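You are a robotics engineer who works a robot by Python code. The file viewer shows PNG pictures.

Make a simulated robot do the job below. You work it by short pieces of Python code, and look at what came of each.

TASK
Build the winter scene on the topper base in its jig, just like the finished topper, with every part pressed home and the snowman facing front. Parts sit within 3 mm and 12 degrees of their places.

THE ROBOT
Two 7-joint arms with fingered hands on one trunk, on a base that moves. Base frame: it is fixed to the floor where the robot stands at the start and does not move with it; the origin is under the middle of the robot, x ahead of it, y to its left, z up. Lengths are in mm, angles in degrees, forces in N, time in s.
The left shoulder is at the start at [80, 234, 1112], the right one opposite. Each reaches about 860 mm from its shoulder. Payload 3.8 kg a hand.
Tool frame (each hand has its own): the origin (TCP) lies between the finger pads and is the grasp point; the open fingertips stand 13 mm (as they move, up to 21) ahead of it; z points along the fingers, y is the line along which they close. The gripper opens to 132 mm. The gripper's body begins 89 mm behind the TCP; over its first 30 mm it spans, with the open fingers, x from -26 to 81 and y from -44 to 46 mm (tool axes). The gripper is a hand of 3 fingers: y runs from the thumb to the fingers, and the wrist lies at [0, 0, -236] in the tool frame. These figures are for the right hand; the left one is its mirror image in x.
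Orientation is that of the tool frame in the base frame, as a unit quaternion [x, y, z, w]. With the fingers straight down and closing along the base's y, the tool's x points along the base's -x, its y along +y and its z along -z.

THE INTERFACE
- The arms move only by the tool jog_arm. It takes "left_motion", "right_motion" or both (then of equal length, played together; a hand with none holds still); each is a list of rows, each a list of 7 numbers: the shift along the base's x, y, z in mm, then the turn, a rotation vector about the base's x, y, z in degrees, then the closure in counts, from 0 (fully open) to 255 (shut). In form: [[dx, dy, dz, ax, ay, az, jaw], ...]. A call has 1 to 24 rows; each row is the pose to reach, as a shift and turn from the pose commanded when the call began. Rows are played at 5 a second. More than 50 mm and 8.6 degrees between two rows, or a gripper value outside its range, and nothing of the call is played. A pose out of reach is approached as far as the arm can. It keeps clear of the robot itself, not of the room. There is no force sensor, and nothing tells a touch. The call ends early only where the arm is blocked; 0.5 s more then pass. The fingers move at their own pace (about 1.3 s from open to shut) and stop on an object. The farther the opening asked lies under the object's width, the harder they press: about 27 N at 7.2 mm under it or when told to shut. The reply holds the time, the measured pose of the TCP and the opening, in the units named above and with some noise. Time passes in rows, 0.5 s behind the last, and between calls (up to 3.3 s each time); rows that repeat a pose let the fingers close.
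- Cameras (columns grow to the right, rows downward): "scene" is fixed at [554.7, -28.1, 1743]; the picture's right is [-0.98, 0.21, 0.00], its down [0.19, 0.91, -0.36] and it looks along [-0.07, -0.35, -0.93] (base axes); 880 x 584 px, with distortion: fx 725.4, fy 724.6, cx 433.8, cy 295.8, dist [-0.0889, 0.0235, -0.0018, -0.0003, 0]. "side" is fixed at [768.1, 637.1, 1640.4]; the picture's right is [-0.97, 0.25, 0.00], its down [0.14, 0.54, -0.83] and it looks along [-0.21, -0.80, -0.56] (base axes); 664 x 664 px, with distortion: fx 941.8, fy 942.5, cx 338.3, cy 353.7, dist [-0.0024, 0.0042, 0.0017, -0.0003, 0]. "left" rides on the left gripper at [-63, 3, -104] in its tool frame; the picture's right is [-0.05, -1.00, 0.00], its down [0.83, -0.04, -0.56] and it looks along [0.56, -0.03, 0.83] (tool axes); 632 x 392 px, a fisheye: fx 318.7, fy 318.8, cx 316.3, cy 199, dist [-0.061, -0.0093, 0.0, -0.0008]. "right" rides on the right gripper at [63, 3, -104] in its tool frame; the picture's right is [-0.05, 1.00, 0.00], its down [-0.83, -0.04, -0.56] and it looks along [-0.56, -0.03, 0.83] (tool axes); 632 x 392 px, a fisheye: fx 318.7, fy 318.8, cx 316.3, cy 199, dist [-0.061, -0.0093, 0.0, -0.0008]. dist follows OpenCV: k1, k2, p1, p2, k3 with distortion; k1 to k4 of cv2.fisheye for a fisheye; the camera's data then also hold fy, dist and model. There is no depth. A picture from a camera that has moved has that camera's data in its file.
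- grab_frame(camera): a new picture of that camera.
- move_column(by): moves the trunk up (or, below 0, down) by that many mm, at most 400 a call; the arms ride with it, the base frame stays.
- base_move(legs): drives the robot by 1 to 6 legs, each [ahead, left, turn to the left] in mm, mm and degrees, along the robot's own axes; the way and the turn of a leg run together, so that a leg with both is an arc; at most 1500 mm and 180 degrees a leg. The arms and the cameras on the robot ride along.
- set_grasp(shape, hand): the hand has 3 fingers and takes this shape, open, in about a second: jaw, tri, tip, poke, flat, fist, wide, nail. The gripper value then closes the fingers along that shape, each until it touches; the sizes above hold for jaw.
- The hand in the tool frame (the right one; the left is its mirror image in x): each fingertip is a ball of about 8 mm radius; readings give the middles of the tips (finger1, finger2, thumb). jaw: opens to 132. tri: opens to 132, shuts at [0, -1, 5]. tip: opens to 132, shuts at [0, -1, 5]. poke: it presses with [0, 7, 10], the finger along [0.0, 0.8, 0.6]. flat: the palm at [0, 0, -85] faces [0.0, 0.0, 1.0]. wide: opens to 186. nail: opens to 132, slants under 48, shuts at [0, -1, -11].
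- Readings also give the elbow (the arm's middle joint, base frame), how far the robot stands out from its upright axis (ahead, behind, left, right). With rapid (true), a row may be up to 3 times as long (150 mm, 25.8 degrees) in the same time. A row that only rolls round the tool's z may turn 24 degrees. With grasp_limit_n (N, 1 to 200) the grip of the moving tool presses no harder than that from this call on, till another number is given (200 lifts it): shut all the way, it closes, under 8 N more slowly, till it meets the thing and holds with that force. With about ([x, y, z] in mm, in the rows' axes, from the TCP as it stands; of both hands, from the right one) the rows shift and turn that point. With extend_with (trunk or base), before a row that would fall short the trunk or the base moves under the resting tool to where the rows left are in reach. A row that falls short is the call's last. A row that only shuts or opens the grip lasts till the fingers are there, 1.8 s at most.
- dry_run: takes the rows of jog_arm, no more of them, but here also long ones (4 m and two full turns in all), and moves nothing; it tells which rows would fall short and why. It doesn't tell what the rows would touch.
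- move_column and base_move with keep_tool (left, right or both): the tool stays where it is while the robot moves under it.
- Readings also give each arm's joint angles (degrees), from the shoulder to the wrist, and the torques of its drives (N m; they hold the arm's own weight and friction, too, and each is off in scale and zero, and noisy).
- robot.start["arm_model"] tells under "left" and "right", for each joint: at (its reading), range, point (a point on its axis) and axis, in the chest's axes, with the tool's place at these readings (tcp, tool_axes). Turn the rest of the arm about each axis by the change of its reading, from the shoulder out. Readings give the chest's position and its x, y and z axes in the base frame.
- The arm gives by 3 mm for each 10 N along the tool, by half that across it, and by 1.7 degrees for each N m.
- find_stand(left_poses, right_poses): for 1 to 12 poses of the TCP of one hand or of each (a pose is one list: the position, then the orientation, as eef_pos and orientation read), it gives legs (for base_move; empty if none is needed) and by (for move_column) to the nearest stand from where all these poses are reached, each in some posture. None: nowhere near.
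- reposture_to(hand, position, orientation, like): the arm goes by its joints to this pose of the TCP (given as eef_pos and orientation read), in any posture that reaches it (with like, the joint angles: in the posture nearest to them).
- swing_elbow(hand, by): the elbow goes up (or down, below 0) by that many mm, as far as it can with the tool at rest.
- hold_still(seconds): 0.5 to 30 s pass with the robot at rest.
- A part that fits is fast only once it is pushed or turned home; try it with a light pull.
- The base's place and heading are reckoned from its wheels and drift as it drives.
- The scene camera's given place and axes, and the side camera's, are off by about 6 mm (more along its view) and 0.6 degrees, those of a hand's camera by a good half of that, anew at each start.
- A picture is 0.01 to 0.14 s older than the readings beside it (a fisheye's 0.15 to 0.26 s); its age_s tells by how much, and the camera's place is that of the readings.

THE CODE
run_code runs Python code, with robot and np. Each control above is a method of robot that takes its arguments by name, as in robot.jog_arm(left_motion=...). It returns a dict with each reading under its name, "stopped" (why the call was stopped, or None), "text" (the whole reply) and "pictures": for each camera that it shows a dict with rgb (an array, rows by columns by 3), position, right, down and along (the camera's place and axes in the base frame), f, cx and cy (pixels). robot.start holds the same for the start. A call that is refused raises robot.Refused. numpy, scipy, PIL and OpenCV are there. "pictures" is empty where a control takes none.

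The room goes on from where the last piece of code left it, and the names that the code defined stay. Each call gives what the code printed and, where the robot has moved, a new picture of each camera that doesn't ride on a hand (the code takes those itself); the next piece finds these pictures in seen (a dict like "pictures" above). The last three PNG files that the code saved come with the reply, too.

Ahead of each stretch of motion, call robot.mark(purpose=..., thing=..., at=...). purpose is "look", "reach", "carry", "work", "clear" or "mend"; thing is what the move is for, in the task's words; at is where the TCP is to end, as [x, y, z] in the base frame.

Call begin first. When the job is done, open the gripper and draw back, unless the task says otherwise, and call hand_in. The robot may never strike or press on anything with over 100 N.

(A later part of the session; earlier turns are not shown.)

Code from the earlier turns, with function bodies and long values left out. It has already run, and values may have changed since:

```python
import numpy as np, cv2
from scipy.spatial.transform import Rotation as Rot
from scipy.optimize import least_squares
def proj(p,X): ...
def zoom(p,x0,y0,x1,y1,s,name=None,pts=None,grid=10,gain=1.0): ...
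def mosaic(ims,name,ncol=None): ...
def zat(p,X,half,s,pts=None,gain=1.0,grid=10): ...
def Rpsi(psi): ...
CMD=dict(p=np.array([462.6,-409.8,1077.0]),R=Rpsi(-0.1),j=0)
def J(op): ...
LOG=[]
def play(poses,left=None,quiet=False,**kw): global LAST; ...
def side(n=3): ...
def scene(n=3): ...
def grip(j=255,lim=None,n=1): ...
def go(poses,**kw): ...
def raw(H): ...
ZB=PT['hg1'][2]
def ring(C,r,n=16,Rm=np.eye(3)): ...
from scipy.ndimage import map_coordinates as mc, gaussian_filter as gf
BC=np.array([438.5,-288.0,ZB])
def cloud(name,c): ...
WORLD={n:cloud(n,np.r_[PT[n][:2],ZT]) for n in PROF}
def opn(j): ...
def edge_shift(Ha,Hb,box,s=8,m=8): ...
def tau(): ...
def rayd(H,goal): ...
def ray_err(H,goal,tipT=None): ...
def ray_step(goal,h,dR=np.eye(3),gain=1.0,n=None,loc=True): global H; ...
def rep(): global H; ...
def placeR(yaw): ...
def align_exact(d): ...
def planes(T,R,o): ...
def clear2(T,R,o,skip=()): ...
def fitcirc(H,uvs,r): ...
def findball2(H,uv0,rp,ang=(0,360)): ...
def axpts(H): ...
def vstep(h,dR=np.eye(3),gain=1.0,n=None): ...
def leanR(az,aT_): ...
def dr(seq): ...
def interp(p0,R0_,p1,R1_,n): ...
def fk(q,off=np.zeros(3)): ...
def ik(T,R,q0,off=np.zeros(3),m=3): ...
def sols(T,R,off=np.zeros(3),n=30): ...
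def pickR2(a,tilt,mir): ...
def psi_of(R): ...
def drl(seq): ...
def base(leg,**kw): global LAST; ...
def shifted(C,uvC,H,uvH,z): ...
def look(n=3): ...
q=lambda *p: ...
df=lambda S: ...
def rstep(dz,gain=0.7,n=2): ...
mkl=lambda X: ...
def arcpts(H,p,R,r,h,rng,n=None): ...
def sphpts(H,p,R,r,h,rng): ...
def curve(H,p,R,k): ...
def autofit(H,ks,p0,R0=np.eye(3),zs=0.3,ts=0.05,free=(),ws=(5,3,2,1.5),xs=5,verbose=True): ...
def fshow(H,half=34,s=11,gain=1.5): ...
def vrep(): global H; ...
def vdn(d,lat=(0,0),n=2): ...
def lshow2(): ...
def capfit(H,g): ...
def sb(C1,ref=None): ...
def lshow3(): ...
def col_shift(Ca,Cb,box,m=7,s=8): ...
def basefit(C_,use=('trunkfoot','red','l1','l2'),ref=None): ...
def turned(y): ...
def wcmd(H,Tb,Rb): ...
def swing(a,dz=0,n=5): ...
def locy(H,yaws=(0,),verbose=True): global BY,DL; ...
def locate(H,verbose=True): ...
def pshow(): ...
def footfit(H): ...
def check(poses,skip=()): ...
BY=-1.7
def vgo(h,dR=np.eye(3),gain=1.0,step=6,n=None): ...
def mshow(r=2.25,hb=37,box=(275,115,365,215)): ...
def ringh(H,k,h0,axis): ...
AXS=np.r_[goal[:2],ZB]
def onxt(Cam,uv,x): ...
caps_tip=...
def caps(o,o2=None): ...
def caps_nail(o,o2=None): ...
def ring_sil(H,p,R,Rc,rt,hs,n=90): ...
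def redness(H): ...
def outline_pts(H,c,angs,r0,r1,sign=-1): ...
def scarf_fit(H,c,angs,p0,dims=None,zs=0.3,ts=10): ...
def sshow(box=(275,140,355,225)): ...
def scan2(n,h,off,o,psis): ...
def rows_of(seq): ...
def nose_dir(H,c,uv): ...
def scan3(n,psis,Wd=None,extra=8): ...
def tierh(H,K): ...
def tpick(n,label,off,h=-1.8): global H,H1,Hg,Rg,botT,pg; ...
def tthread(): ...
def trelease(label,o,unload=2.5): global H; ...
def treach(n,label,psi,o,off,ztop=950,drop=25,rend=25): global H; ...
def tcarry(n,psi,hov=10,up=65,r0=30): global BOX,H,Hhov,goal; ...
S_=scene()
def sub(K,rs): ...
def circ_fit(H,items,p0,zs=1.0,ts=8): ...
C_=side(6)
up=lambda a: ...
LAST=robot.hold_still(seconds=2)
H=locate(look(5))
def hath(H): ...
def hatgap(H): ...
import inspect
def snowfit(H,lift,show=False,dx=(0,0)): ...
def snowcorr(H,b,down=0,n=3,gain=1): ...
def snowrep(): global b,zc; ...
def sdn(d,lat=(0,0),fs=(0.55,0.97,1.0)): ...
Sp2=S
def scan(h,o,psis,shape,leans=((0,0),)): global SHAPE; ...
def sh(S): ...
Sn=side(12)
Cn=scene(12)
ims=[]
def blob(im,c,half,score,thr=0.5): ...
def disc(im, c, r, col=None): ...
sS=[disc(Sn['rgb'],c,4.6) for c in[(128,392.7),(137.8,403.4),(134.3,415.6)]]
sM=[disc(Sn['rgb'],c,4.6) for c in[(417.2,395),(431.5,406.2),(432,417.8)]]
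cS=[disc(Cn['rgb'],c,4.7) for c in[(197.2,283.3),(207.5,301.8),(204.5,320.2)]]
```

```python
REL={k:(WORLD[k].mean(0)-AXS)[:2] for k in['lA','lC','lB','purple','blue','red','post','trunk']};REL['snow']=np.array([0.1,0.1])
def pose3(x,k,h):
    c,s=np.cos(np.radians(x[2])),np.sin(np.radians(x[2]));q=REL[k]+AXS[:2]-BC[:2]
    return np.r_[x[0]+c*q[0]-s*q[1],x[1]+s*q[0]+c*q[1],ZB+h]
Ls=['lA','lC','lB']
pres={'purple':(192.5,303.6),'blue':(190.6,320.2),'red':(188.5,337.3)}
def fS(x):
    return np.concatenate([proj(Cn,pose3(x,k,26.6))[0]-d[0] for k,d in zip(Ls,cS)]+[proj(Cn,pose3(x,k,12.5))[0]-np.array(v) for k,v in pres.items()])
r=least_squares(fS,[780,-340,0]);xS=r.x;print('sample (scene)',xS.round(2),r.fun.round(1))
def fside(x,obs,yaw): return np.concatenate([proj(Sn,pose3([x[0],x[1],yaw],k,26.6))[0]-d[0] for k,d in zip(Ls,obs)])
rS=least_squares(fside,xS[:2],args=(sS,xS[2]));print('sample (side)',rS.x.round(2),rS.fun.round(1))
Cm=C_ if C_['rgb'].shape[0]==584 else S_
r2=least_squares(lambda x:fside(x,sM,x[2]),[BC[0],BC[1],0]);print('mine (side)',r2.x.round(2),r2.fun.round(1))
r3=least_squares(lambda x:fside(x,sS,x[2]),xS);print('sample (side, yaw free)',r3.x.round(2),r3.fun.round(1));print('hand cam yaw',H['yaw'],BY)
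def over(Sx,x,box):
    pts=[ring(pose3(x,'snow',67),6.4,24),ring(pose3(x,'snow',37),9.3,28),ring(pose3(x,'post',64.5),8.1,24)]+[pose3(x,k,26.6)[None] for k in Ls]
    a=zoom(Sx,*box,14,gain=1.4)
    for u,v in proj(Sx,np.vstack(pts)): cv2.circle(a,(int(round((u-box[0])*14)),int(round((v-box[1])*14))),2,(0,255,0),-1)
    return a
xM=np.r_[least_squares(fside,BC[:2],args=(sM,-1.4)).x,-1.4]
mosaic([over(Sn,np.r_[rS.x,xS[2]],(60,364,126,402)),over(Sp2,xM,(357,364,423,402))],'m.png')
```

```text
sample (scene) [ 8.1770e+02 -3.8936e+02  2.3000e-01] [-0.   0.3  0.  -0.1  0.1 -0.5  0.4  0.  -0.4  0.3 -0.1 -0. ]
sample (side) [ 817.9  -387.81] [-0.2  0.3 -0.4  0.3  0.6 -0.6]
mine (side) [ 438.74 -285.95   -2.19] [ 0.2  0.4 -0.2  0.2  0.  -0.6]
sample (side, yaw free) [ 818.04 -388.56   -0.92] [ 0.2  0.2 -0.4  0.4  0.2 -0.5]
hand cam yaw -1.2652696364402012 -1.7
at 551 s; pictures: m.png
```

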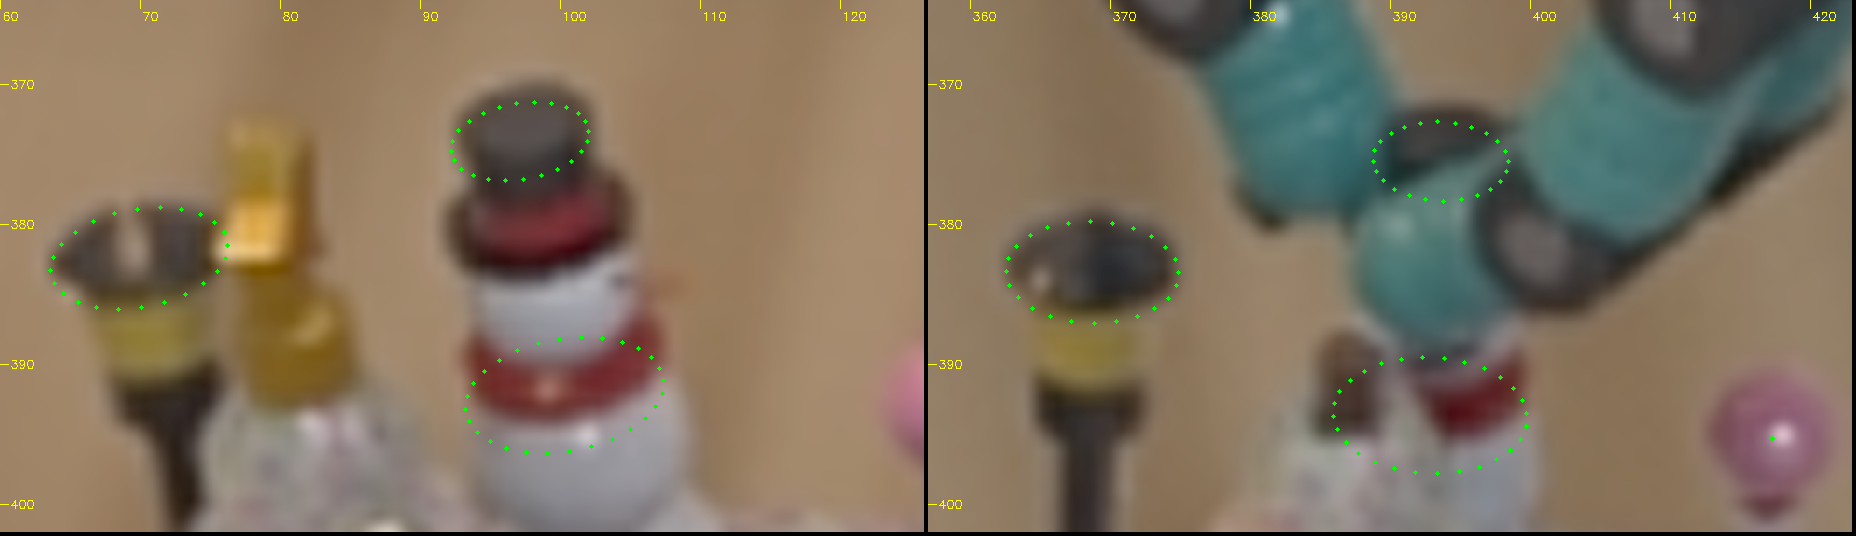

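```python
nd=np.array([np.cos(np.radians(167)),np.sin(np.radians(167)),0])
WORLD['nose']=np.vstack([ring(AXS+nd*r_+[0,0,49.3],rr_,6) for r_,rr_ in[(8,1.6),(10,1.3),(12,1.0),(14,0.6),(15.5,0.2)]])
def sphere(c,r,n=400):
    i=np.arange(n)+.5;z=1-2*i/n;a=i*2.39996;return np.array(c)+r*np.c_[np.sqrt(1-z*z)*np.cos(a),np.sqrt(1-z*z)*np.sin(a),z]
WORLD['sball']=sphere(AXS+[0.1,0.1,10.4],13);WORLD['mid']=sphere(AXS+[0.1,0.1,29.3],10.6)
def clr(T,R,o,names=None):
    C=caps_tip(o);yf=o/2+7.2;yt=-(o/2+8.3)
    C=C+[(np.array([x,yf+1,13.]),)*2+(3.,) for x in(12,-12)]+[(np.array([0,yt-2,12.]),)*2+(3.,)]
    out={}
    for n in names or [k for k in WORLD if k not in('tumbler','star')]:
        Q=(WORLD[n]-T)@R;m=99
        for a,b_,r in C:
            ab=b_-a;t=np.clip((Q-a)@ab/max(ab@ab,1e-9),0,1);m=min(m,np.linalg.norm(Q-a-t[:,None]*ab,axis=1).min()-r)
        out[n]=round(float(m),1)
    return out
res=[]
NM=['purple','lA','T1','T2','T3','post','lhead','blue','lC']
for ps_ in range(30,56,3):
  for lx in(-15,-10,-5,0,5):
    for ly in(-10,0,8,16):
        R=Rpsi(ps_)@Rot.from_rotvec(np.radians([lx,ly,0])).as_matrix();m=[]
        for h,o in((18,19),(21,22),(27,23),(34,25),(44,30)):
            c=clr(AXS+[0.1,0.1,10.4]-R[:,2]*(h-10.4)-R@[0,2,4.7],R,o,NM);k=min(c,key=c.get);m.append((c[k],k,h))
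        res.append((min(m),ps_,lx,ly))
res.sort(reverse=True);print(*res[:14],sep='\n');print([x for x in res if x[2]==0 and x[3]==0])
print('now',Rot.from_matrix(Rpsi(38).T@CMD['R']).as_rotvec(degrees=True).round(1))
```

```text
((2.9, 'lA', 18), 54, -15, 8)
((2.8, 'T1', 18), 51, -15, 8)
((2.2, 'T1', 18), 42, -15, 0)
((2.1, 'T1', 18), 48, -15, 8)
((2.0, 'lA', 18), 51, -10, 8)
((2.0, 'T2', 34), 54, -10, 16)
((2.0, 'T1', 18), 48, -10, 8)
((1.9, 'lA', 18), 48, -5, 8)
((1.9, 'lA', 18), 42, -10, 0)
((1.8, 'lA', 18), 45, -15, 0)
((1.7, 'T1', 18), 39, -15, 0)
((1.6, 'T2', 34), 54, -15, 16)
((1.5, 'purple', 18), 33, -15, -10)
((1.5, 'lA', 18), 42, -5, 0)
[((1.4, 'lA', 21), 42, 0, 0), ((0.8, 'T1', 18), 39, 0, 0), ((0.2, 'lA', 18), 45, 0, 0), ((-0.1, 'T1', 18), 36, 0, 0), ((-0.9, 'T1', 18), 33, 0, 0), ((-1.0, 'lA', 18), 48, 0, 0), ((-1.7, 'T1', 18), 30, 0, 0), ((-2.3, 'lA', 18), 51, 0, 0), ((-3.5, 'lA', 18), 54, 0, 0)]
now [-2.5 -1.  -0.1]
at 551 s; pictures: none, as the robot has not moved
```

```python
print(clr(H['T']-[0,0,1.5],H['R'],30))
robot.mark(purpose="mend",thing="snowman (set down, take it by its bottom ball)",at=(CMD['p']-[0,0,2]).round(1).tolist())
p=CMD['p']-[0,0,1.6];R=CMD['R']
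play([(p,R,CMD['j']),(p,R,J(14)),(p-[0,0,0.4],R,J(30)),(p-[0,0,0.5],R,J(30))],quiet=True)
H=locate(look());S=side();sh(S);print(LAST['right_fingertips'])
print(snowfit(H,0)[:2])
mosaic([zoom(H,255,95,385,215,6,gain=1.4),zat(S,AXS+[0,0,42],38,9,gain=1.3)],'m.png',ncol=4)
```

```text
{'purple': 41.4, 'blue': 43.7, 'red': 52.7, 'trunk': 21.8, 'sball': 35.9, 'post': 23.8, 'lA': 24.7, 'lC': 33.1, 'lB': 44.9, 'lhead': 16.3, 'mid': 22.5, 'scarf': 16.6, 'head': 12.0, 'T1': 34.0, 'T2': 25.4, 'T3': 18.6, 'T4': 14.7, 'T5': 14.3, 'hat': 8.5, 'nose': 8.0}
locate [-0.3   0.3   0.26  0.06  0.07 -0.35] px 6298 ncc 0.8
base yaw -1.35
side {'hat': (0.0, -0.75), 'scarf': (-0.25, -0.25), 'lolli': (0.0, 0.125)}
[[11.9, 22.7, 5.5], [-11.7, 23.4, 5.6], [-0.8, -24.0, 3.9]]
(array([-0.46417151,  0.20110074, 12.29997402]), array([ 0.69859705,  1.19033752, 66.99989864]))
at 552 s; pictures: scene, side, m.png
```

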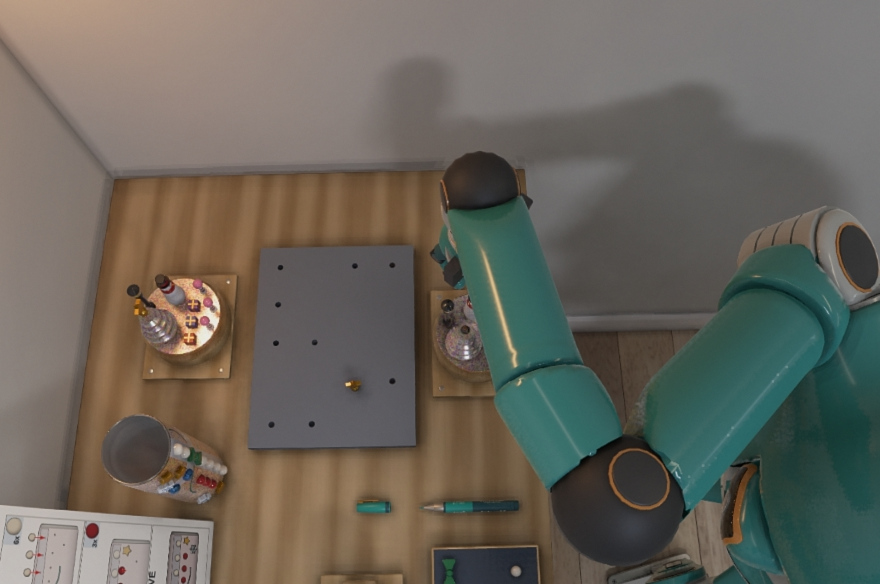

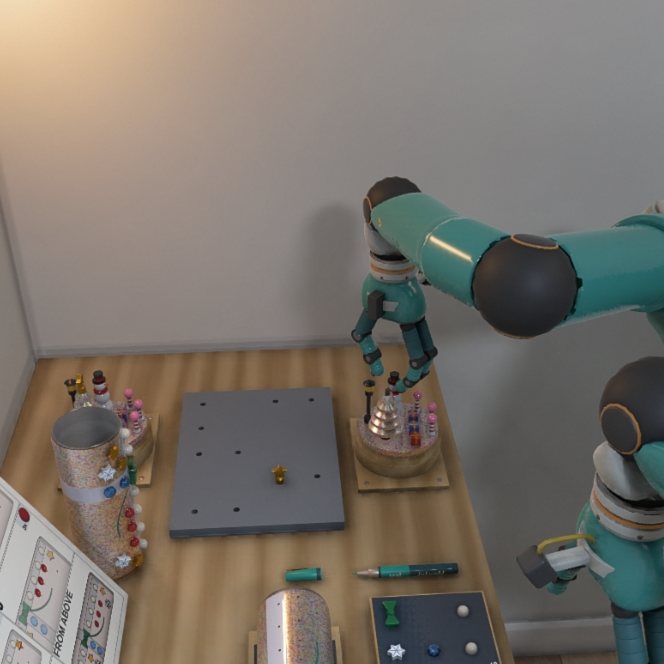

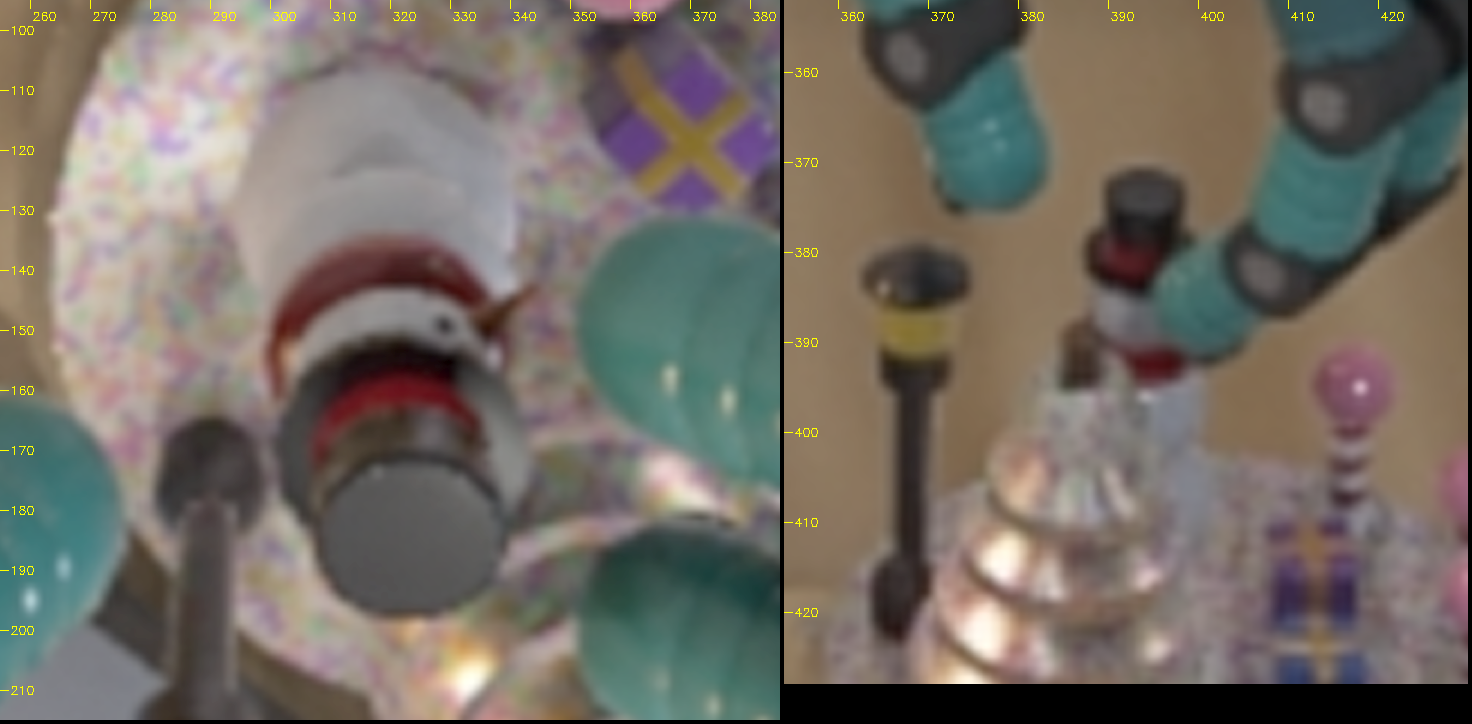

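```python
Hrest=H;Srest=S
def ballray(Hx,rng=(-100,75),h=10.4):
    pb,_,_=autofit(Hx,[['s',13,h,[rng]]],AXS+[0,0,0],zs=0.01,ws=(4,3,2,1.5),verbose=False);c=pb+[0,0,h];d=c-Hx['position'];d/=-d[2];u=d[:2]/np.linalg.norm(d[:2]);q=(c-AXS)[:2]
    return 'xy',q.round(2),'radial',round(q@u,2),'slope',round(np.linalg.norm(d[:2]),2),'dir',u.round(2)
for k,rng in [('Hc',(-100,100)),('Ha',(-100,100)),('Hr',(-110,110)),('Hdow',(-110,110)),('Hq',(-80,70)),('Hd9',(-80,90)),('Hn',(-90,70)),('Hhov',(-100,75)),('Hb2',(-100,75)),('Hb3',(-100,75)),('X',(-100,75)),('Hp',(-100,75)),('Hp2',(-100,75)),('Hp3',(-100,75)),('Hrest',(-100,75))]:
    try: print(k,*ballray(globals()[k],rng))
    except Exception as e: print(k,e)
ims=[]
for k in['C1','Cpress','Csc','C_','Sg','Sp2','Sp3','Srest']:
    a=zoom(globals()[k],378,364,408,414,8,gain=1.3);cv2.putText(a,k,(60,390),0,0.7,(0,255,0),2);ims.append(a)
mosaic(ims,'m.png')
```

```text
Hc xy [0.02 0.67] radial -0.09 slope 0.76 dir [ 0.99 -0.16]
Ha xy [0.05 0.54] radial -0.03 slope 0.65 dir [ 0.99 -0.15]
Hr xy [ 0.6  -1.38] radial 1.45 slope 0.26 dir [ 0.13 -0.99]
Hdow xy [-0.1   0.27] radial -0.28 slope 0.22 dir [ 0.23 -0.97]
Hq xy [0.03 0.27] radial 0.14 slope 0.45 dir [0.91 0.41]
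Hd9 xy [-0.36 -0.84] radial 0.79 slope 0.6 dir [ 0.12 -0.99]
Hn xy [-0.09  0.19] radial 0.08 slope 0.29 dir [0.67 0.75]
Hhov xy [-0.08  0.14] radial 0.05 slope 0.36 dir [0.68 0.73]
Hb2 xy [-0.08  0.12] radial 0.03 slope 0.38 dir [0.68 0.73]
Hb3 xy [-0.12 -0.02] radial -0.1 slope 0.39 dir [0.68 0.73]
X xy [-0.06  0.37] radial 0.23 slope 0.4 dir [0.69 0.73]
Hp xy [-0.24  0.2 ] radial -0.02 slope 0.4 dir [0.68 0.73]
Hp2 xy [0.13 0.33] radial 0.31 slope 0.41 dir [0.75 0.67]
Hp3 xy [-0.27  0.59] radial 0.19 slope 0.41 dir [0.74 0.67]
Hrest xy [-0.06  0.59] radial 0.36 slope 0.4 dir [0.73 0.68]
at 552 s; pictures: m.png
```

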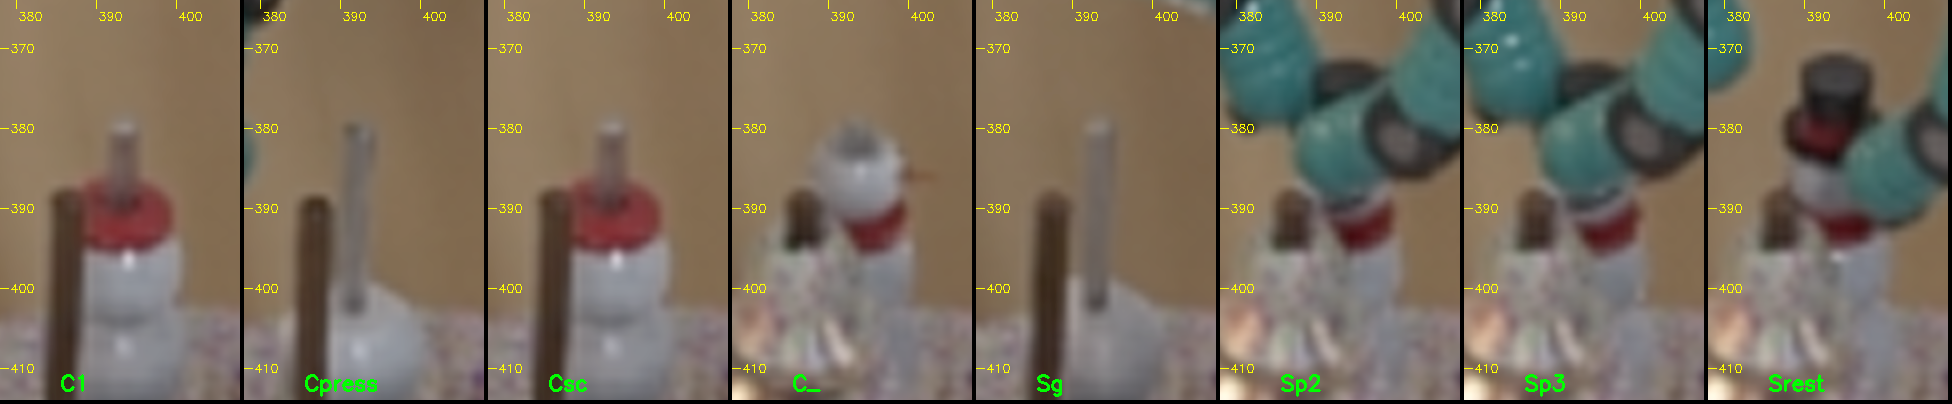

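```python
print('nose',nose_dir(H,AXS+[0.2,0.3,50.7],(344.3,142.3)))
for k,c0 in(('sball',10.4),('mid',29.3)):WORLD[k]=sphere(AXS+[0.1,0.1,c0+1.4],13 if k=='sball' else 10.6)
WORLD['hat']=cloud('hat',AXS+[0,0,56.5])
na=np.radians(nose_dir(H,AXS+[0.2,0.3,50.7],(344.3,142.3))[0]);nd=np.array([np.cos(na),np.sin(na),0])
WORLD['nose']=np.vstack([ring(AXS+nd*r_+[0,0,50.7],rr_,6) for r_,rr_ in[(8,1.6),(10,1.3),(12,1.0),(14,0.6),(15.5,0.2)]])
Rg=Rpsi(45)@Rot.from_rotvec(np.radians([-10,4,0])).as_matrix()
NM=['purple','lA','T1','T2','T3','T4','post','lhead','sball','mid','scarf','head','hat','nose']
plan=[]
for h in(56,50,44,38,32,27,23,20.5):
    best=None
    for o in np.arange(18,35,1.):
        for dy in np.arange(-4,3.1,1):
            for dx in(-1,0,1):
                T=AXS+[0.1,0.1,h]-Rg@[dx,2-dy,4.7];c=clr(T,Rg,o,NM);k=min(c,key=c.get)
                sc=min(c[k],4)-0.02*abs(dx)-0.02*abs(dy)-0.005*o
                if best is None or sc>best[0]:best=(sc,h,o,dx,dy,k,c[k],T,c)
    plan.append(best);print(best[1:7],sorted(best[8].items(),key=lambda x:x[1])[:4])
```

```text
nose (np.float64(172.40861784573067), np.float64(14.363841428334071))
(56, np.float64(29.0), 0, np.float64(0.0), 'nose', 4.0) [('nose', 4.0), ('hat', 6.3), ('head', 8.2), ('scarf', 9.0)]
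(50, np.float64(34.0), 0, np.float64(2.0), 'nose', 4.4) [('nose', 4.4), ('scarf', 7.2), ('head', 8.5), ('mid', 10.0)]
(44, np.float64(33.0), 0, np.float64(3.0), 'nose', 4.4) [('nose', 4.4), ('scarf', 5.4), ('mid', 6.0), ('head', 8.3)]
(38, np.float64(32.0), 0, np.float64(0.0), 'nose', 4.2) [('nose', 4.2), ('scarf', 6.4), ('lA', 6.8), ('mid', 6.8)]
(32, np.float64(28.0), 1, np.float64(0.0), 'mid', 4.0) [('mid', 4.0), ('scarf', 4.3), ('lA', 4.4), ('T2', 5.4)]
(27, np.float64(27.0), 1, np.float64(0.0), 'lA', 3.0) [('lA', 3.0), ('mid', 3.1), ('sball', 4.3), ('T2', 5.1)]
(23, np.float64(27.0), 1, np.float64(-1.0), 'lA', 2.4) [('lA', 2.4), ('mid', 2.7), ('T1', 2.8), ('sball', 3.8)]
(20.5, np.float64(27.0), 1, np.float64(0.0), 'lA', 2.0) [('lA', 2.0), ('T1', 2.0), ('sball', 2.3), ('purple', 3.7)]
at 552 s; pictures: none, as the robot has not moved
```

```python
dRb=H['R']@CMD['R'].T;print(Rot.from_matrix(dRb).as_rotvec(degrees=True).round(2))
off=H['T']-CMD['p'];off[2]=0;print(off)
Rgc=Rot.from_euler('z',-1.35,degrees=True).as_matrix()@Rg
def Tp(h,dx,dy): return AXS+[0.1,0.1,h]-Rg@[dx,2-dy,4.7]
robot.mark(purpose="mend",thing="snowman (take it by its bottom ball)",at=(Tp(20.5,1,0)-off).round(1).tolist())
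R0=CMD['R'];rv=Rot.from_matrix(Rgc@R0.T).as_rotvec()
seq=[(Tp(62,0,1),0.3,32),(Tp(58,0,1.5),0.7,34),(Tp(52,0,2),1,34),(Tp(45,0,2.5),1,33.5),(Tp(39,0.3,1),1,32),(Tp(35,0.7,0),1,29.5),(Tp(33.2,1,0),1,28.5),(Tp(33,1,0),1,28.5)]
ps=[(T-off,Rot.from_rotvec(rv*f).as_matrix()@R0,J(o)) for T,f,o in seq]
for (T,f,o),q in zip(seq,ps):
    c=clr(T,dRb@q[1],o,NM);print(sorted(c.items(),key=lambda x:x[1])[:2])
go(ps,quiet=True);H=locate(look());print(H['T']-Tp(33,1,0),LAST['right_fingertips'],Rot.from_matrix(Rg.T@H['R']).as_rotvec(degrees=True).round(1))
S=side();mosaic([zoom(H,215,90,425,290,4,gain=1.4),zat(S,AXS+[0,0,42],44,9,gain=1.3)],'m.png',ncol=4)
```

```text
[-0.03  0.09  1.25]
[-0.63160612  3.58120899  0.        ]
[('hat', 8.2), ('nose', 8.5)]
[('nose', 7.7), ('hat', 8.4)]
[('nose', 5.3), ('scarf', 7.7)]
[('nose', 4.0), ('scarf', 6.2)]
[('nose', 4.2), ('mid', 6.0)]
[('scarf', 5.0), ('nose', 5.0)]
[('scarf', 4.4), ('mid', 4.6)]
[('scarf', 4.4), ('mid', 4.6)]
locate [ 0.25 -1.24 -0.69 -0.02  0.05 -0.21] px 7197 ncc 0.8
base yaw -1.49
[ 0.30814433  0.28986351 -0.57245294] [[12.5, 21.8, 4.5], [-12.6, 22.3, 5.2], [-0.6, -23.3, 5.9]] [ 0.1  0.2 -0.2]
at 554 s; pictures: scene, side, m.png
```

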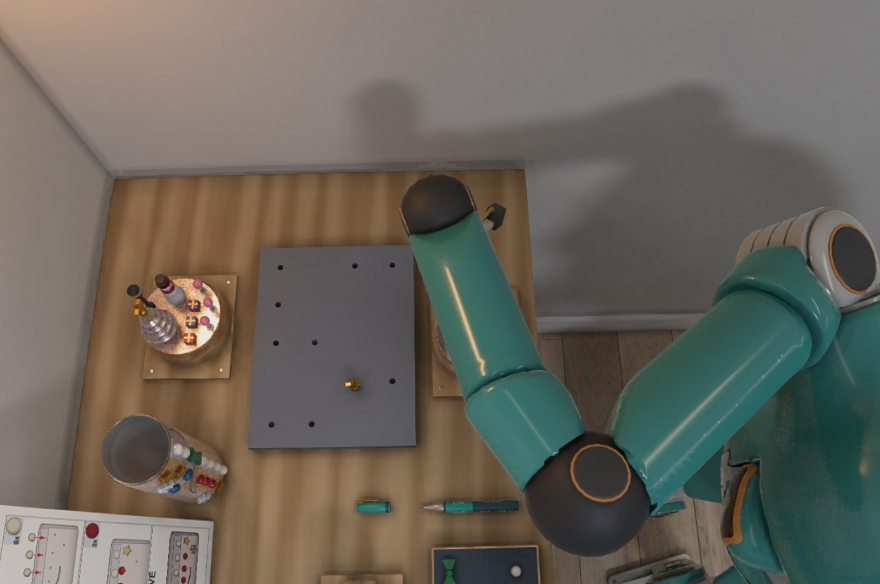

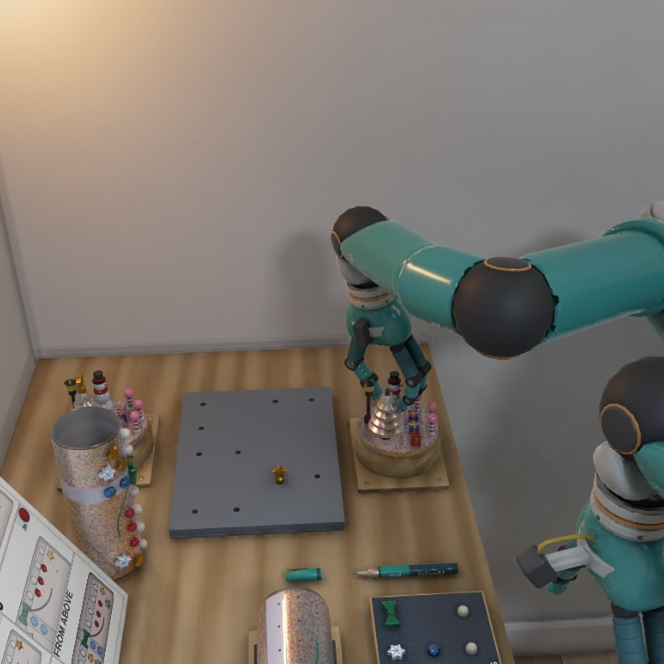

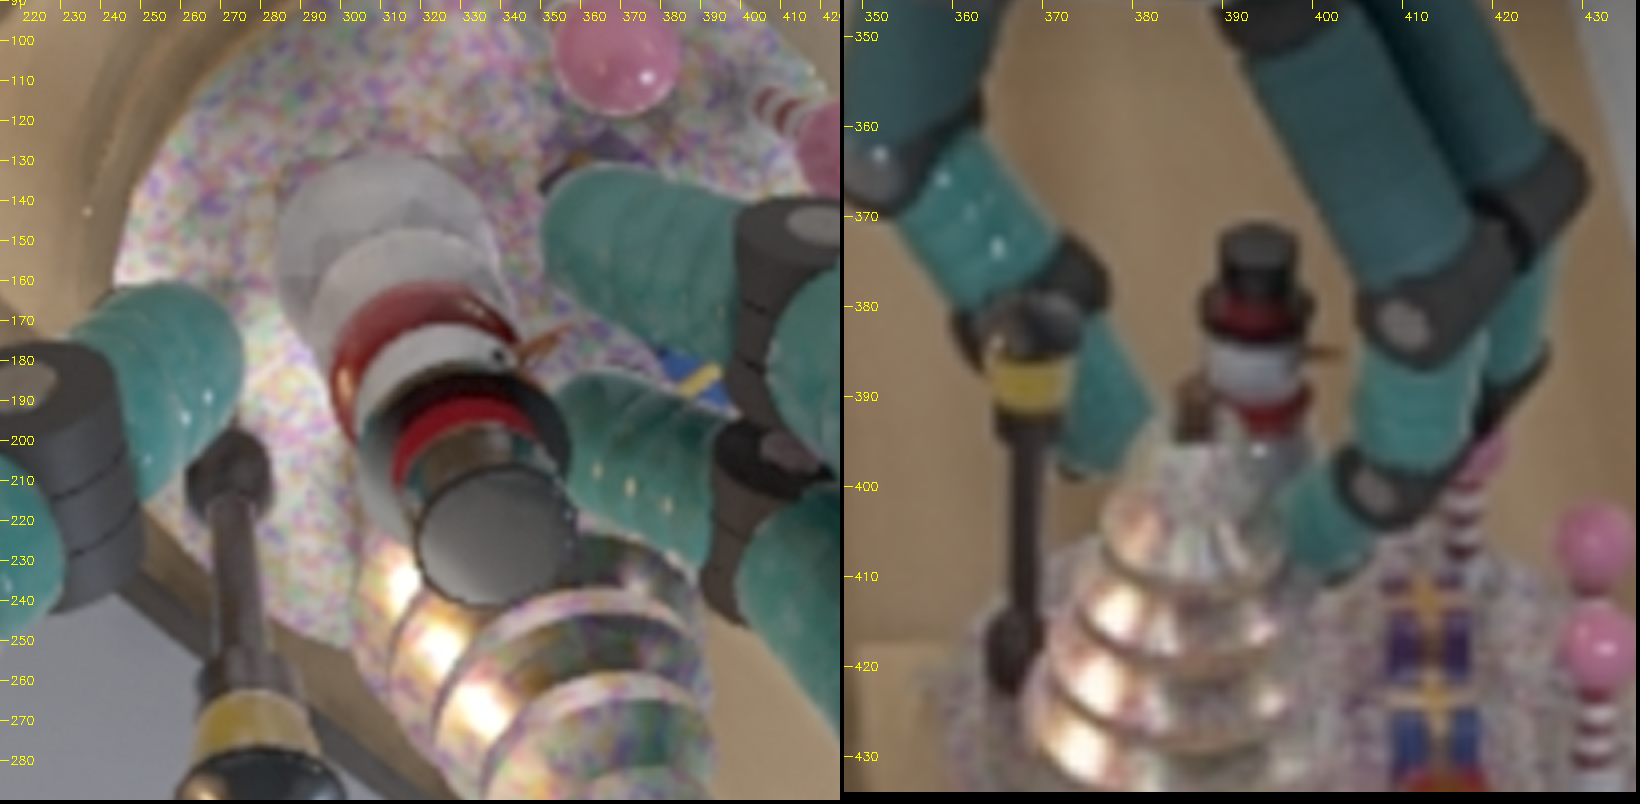

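```python
bc=AXS+[0.0,0.35,11.8];Tg=bc-Rg[:,2]*7.4-Rg@[0.6,1.8,4.7];print(Tg-Tp(20.5,1,0),sorted(clr(Tg,Rg,26,NM).items(),key=lambda x:x[1])[:5])
off=H['T']-CMD['p'];off[2]=0;p0=CMD['p'].copy();pe=Tg-off;R=CMD['R']
mid_=Tp(25,1,-0.3)-off
ps=[(p0+(mid_-p0)*0.45,R,J(27.5)),(mid_,R,J(27)),(mid_+(pe-mid_)*0.65,R,J(26.3)),(mid_+(pe-mid_)*0.98,R,J(25.3)),(pe,R,J(25.3))]
for q in ps: print(sorted(clr(q[0]+off,Rg,opn(q[2]),NM).items(),key=lambda x:x[1])[:3])
go(ps,quiet=True);H=locate(look());print(H['T']-Tg,LAST['right_fingertips'],tau())
S=side();sh(S);mosaic([zoom(H,215,90,425,290,4,gain=1.4),zat(S,AXS+[0,0,42],44,9,gain=1.3)],'m.png',ncol=4)
```

```text
[ 0.75219444 -0.438475   -1.36789479] [('T1', 1.4), ('sball', 2.2), ('lA', 2.4), ('mid', 3.2), ('purple', 3.4)]
[('mid', 3.2), ('lA', 3.7), ('scarf', 4.5)]
[('lA', 2.5), ('mid', 2.8), ('sball', 3.8)]
[('T1', 2.0), ('lA', 2.3), ('sball', 2.8)]
[('T1', 1.4), ('sball', 2.0), ('lA', 2.4)]
[('T1', 1.4), ('sball', 1.9), ('lA', 2.4)]
locate [-0.09 -0.28 -0.87 -0.02  0.02 -0.16] px 5753 ncc 0.8
base yaw -1.54
[ 0.18510608  0.00179257 -1.72641337] [[12.4, 20.6, 4.9], [-11.9, 20.0, 4.9], [0.0, -22.7, 5.1]] [14.21 -5.35]
side {'hat': (-0.125, 4.0), 'scarf': (-0.125, -0.125), 'lolli': (-0.375, 1.875)}
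at 556 s; pictures: scene, side, m.png
```

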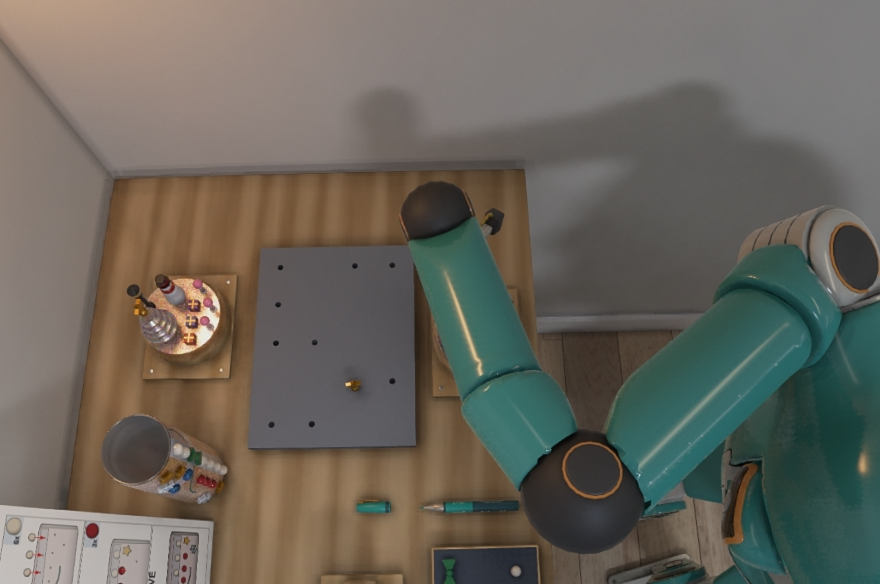

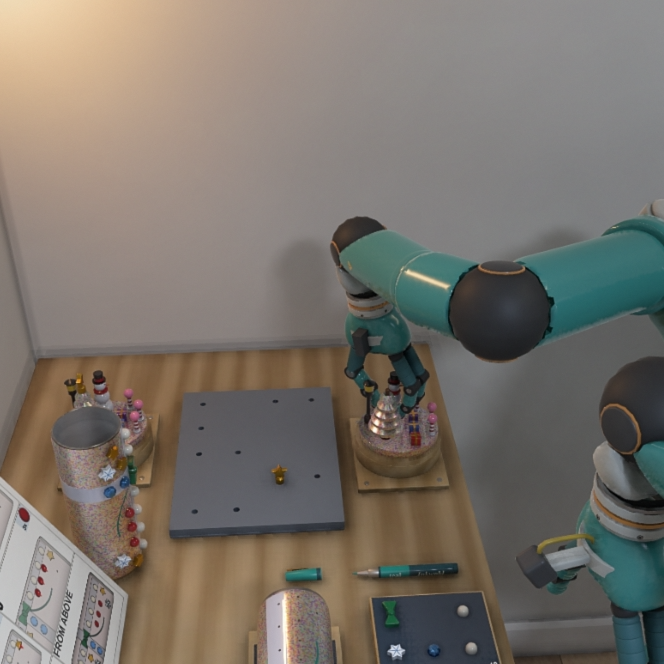

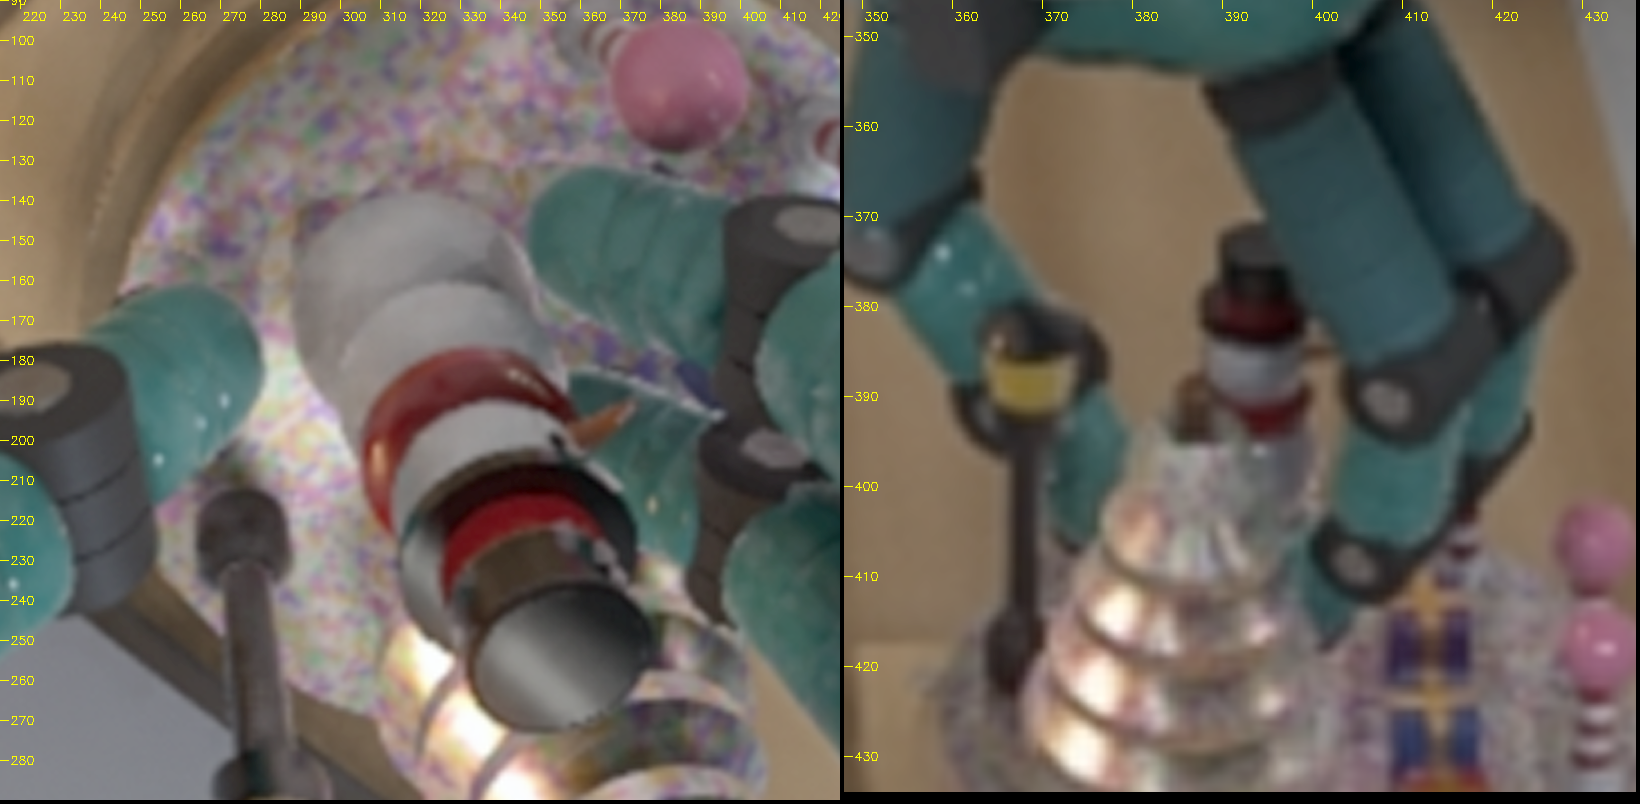

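```python
Hopen=H
grip(255,4,2);H=locate(look());S=side()
def srel(Hx):
    pb,_,_=autofit(Hx,[['s',13,10.4,[(-75,35)]]],AXS+[0,0,0],zs=0.01,ws=(4,3,2,1.5),verbose=False);ims=fshow(Hx,40,6,1.2)
    ph,_,_=autofit(Hx,[['c',6.4,13.0,[(-180,180)]]],AXS+[0.3,0.3,54.5],zs=0.01,ws=(4,3,2,1.5),verbose=False);ims+=fshow(Hx,40,6,1.6)
    print('ball',(pb-AXS)[:2].round(2),'hat',(ph-AXS)[:2].round(2),'T',(Hx['T']-AXS).round(2));return ims
a=srel(Hopen);b_=srel(H)
mosaic([a[1],a[3],b_[1],b_[3],zoom(H,215,90,425,290,4,gain=1.4),zat(S,AXS+[0,0,42],44,9,gain=1.3)],'m.png',ncol=4)
```

```text
t 556.7 stop None pos [447.3, -315.7, 871.1] err [ 1.6 10.3 -0.3] rot [-0.31 -0.1   0.13] open 15.4
   tips [[11.9, 17.7, 4.8], [-12.1, 15.8, 5.7], [-0.5, -16.0, 5.4]] elbow [430.9, -48.1, 1172.4] q [134.0, -4.9, 121.9, 120.6, 75.9, 81.3, -36.6] tau [14.17, 2.94, -5.56, 0.84, -0.08, -0.08, -0.06]
locate [-0.2  -0.45 -0.78 -0.04  0.02 -0.16] px 4705 ncc 0.79
base yaw -1.54
ball [-0.    0.57] hat [0.18 1.52] T [ 3.93 -1.37 21.61]
ball [0.13 0.44] hat [0.57 1.1 ] T [ 3.93 -1.45 22.05]
at 557 s; pictures: scene, side, m.png
```

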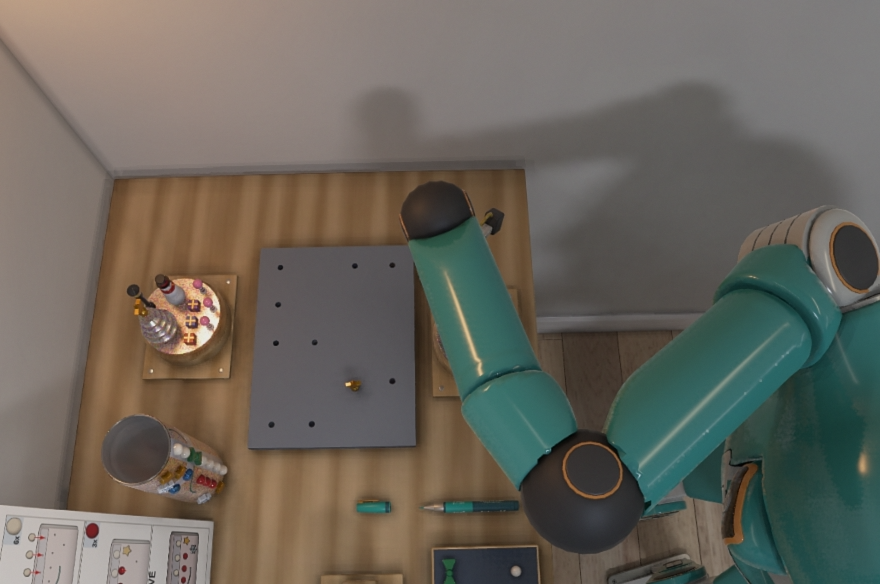

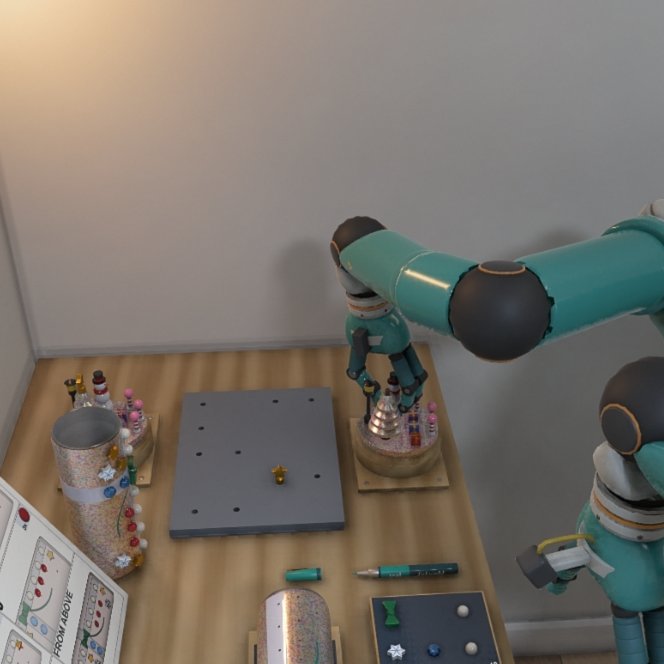

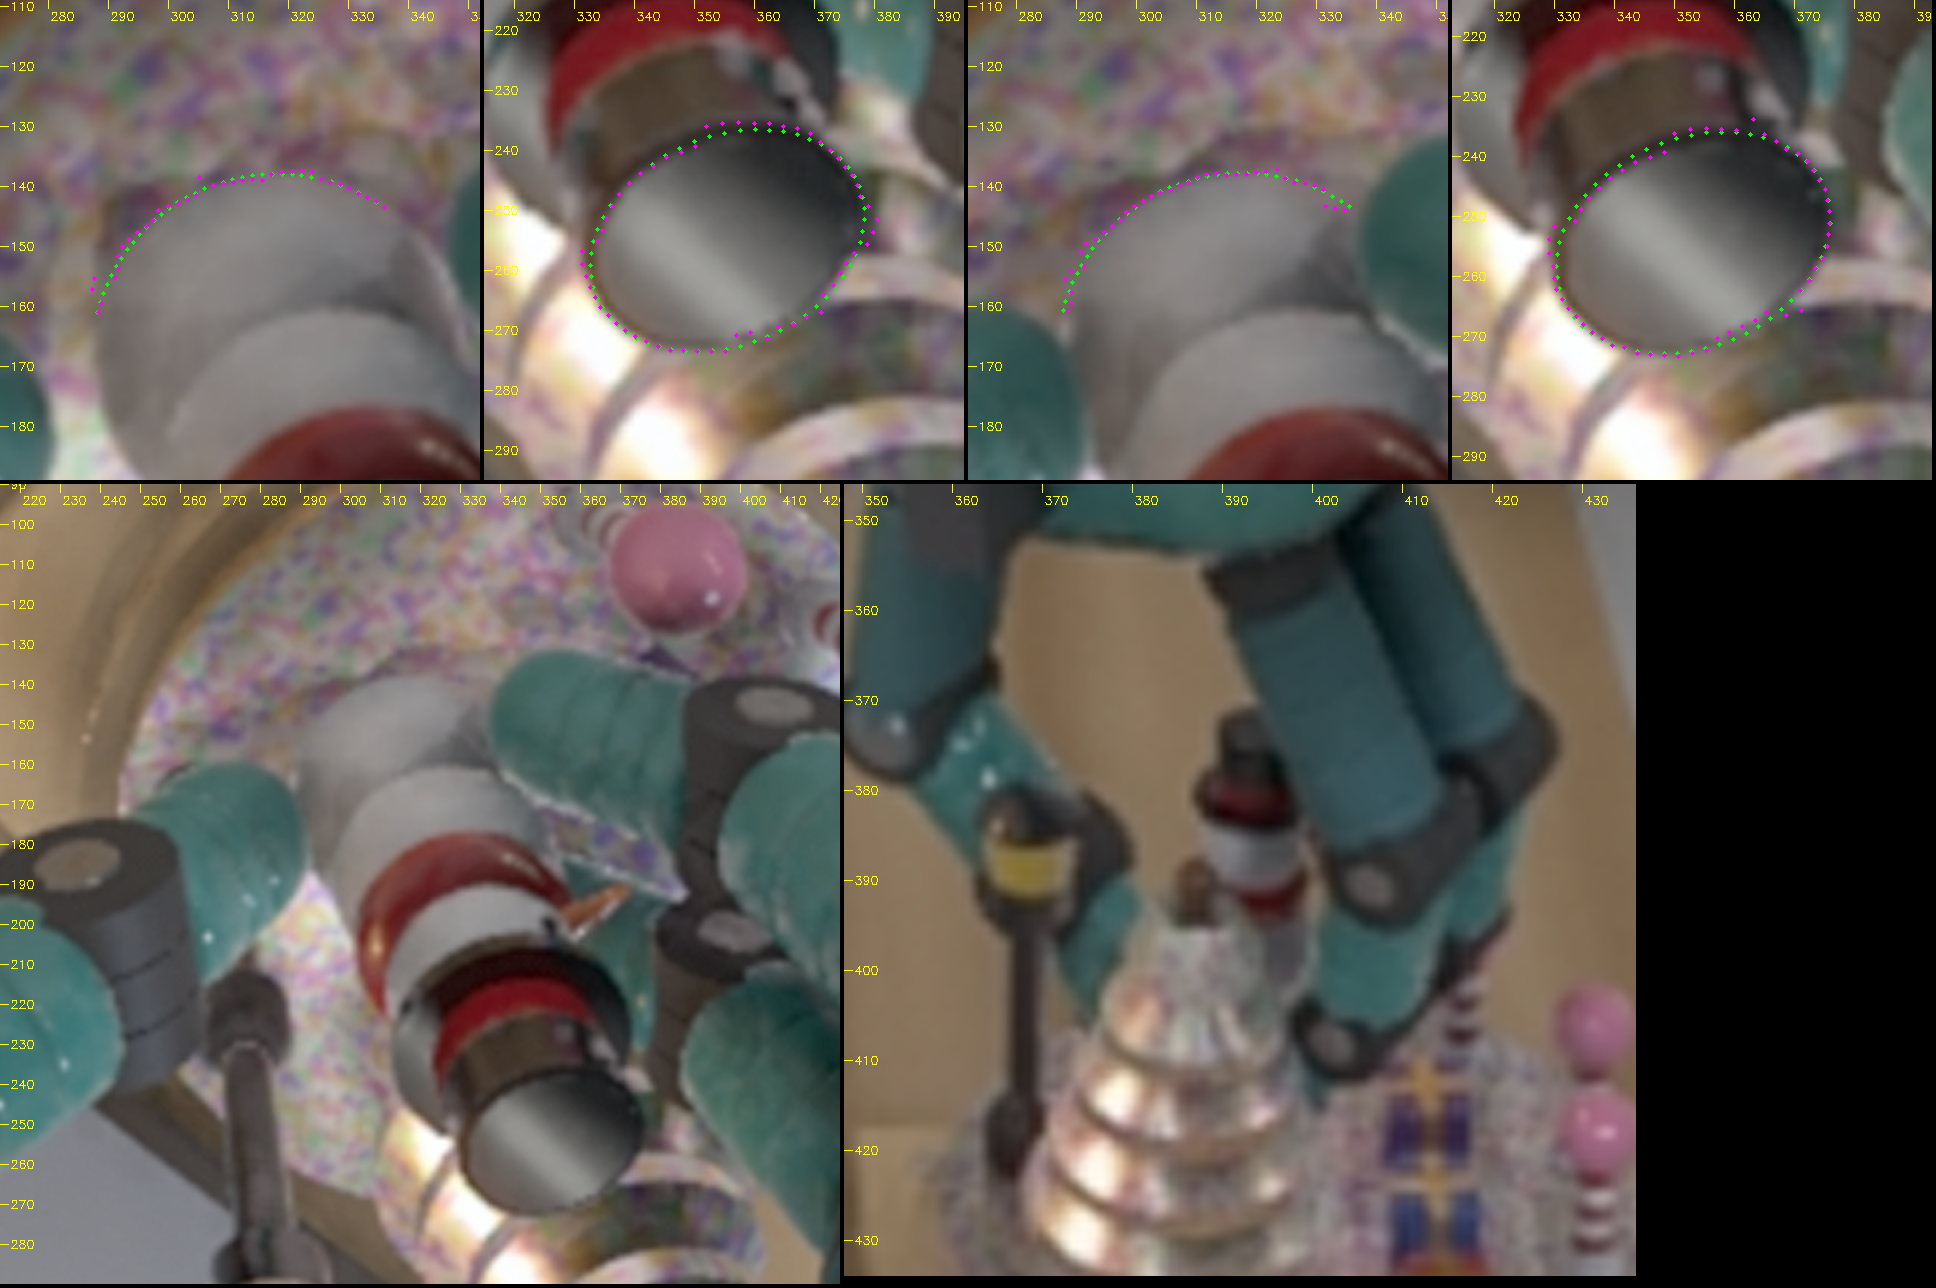

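```python
Hg0=H
robot.mark(purpose="work",thing="snowman (press home)",at=(CMD['p']-[0,0,6]).round(1).tolist())
def bdn(d,fs=(0.5,0.97,1.0),lat=(0,0)):
    global H,S
    p0=CMD['p'].copy();play([(p0+np.r_[np.array(lat)*f,-d*f],CMD['R'],CMD['j']) for f in fs],quiet=True);H=locate(look(),verbose=False);S=side()
    ims=srel(H);print('tau',tau(),'lag',(H['T']-CMD['p']).round(1),'raw',round(H['Tr'][2]-CMD['p'][2],1),'slip hat',edge_shift(Hg0,H,(326,232,380,278)),'scarf',edge_shift(Hg0,H,(300,172,350,200)),LAST['right_fingertips'],'yaw',round(H['yaw'],2))
    print('side',{nm:edge_shift(Srest,S,bx,m=4)[:2] for nm,bx in dict(hat=(386,369,393,386),lolli=(426,400,438,424),lamp=(362,388,372,424),tier=(372,405,394,436)).items()})
    return ims
ims=bdn(3.5)
```

```text
ball [-0.01  0.33] hat [0.   0.37] T [ 4.17 -1.4  20.37]
tau [13.5  -4.38] lag [0.1 3.9 0.5] raw 1.6 slip hat (1.875, 1.375, 0.78) scarf (1.125, 0.875, 0.93) [[11.9, 17.7, 4.8], [-12.1, 15.8, 5.7], [-0.5, -16.0, 5.4]] yaw -1.57
side {'hat': (-0.125, 0.75), 'lolli': (0.0, 0.0), 'lamp': (0.0, 0.125), 'tier': (0.0, 0.0)}
at 557 s; pictures: scene, side
```

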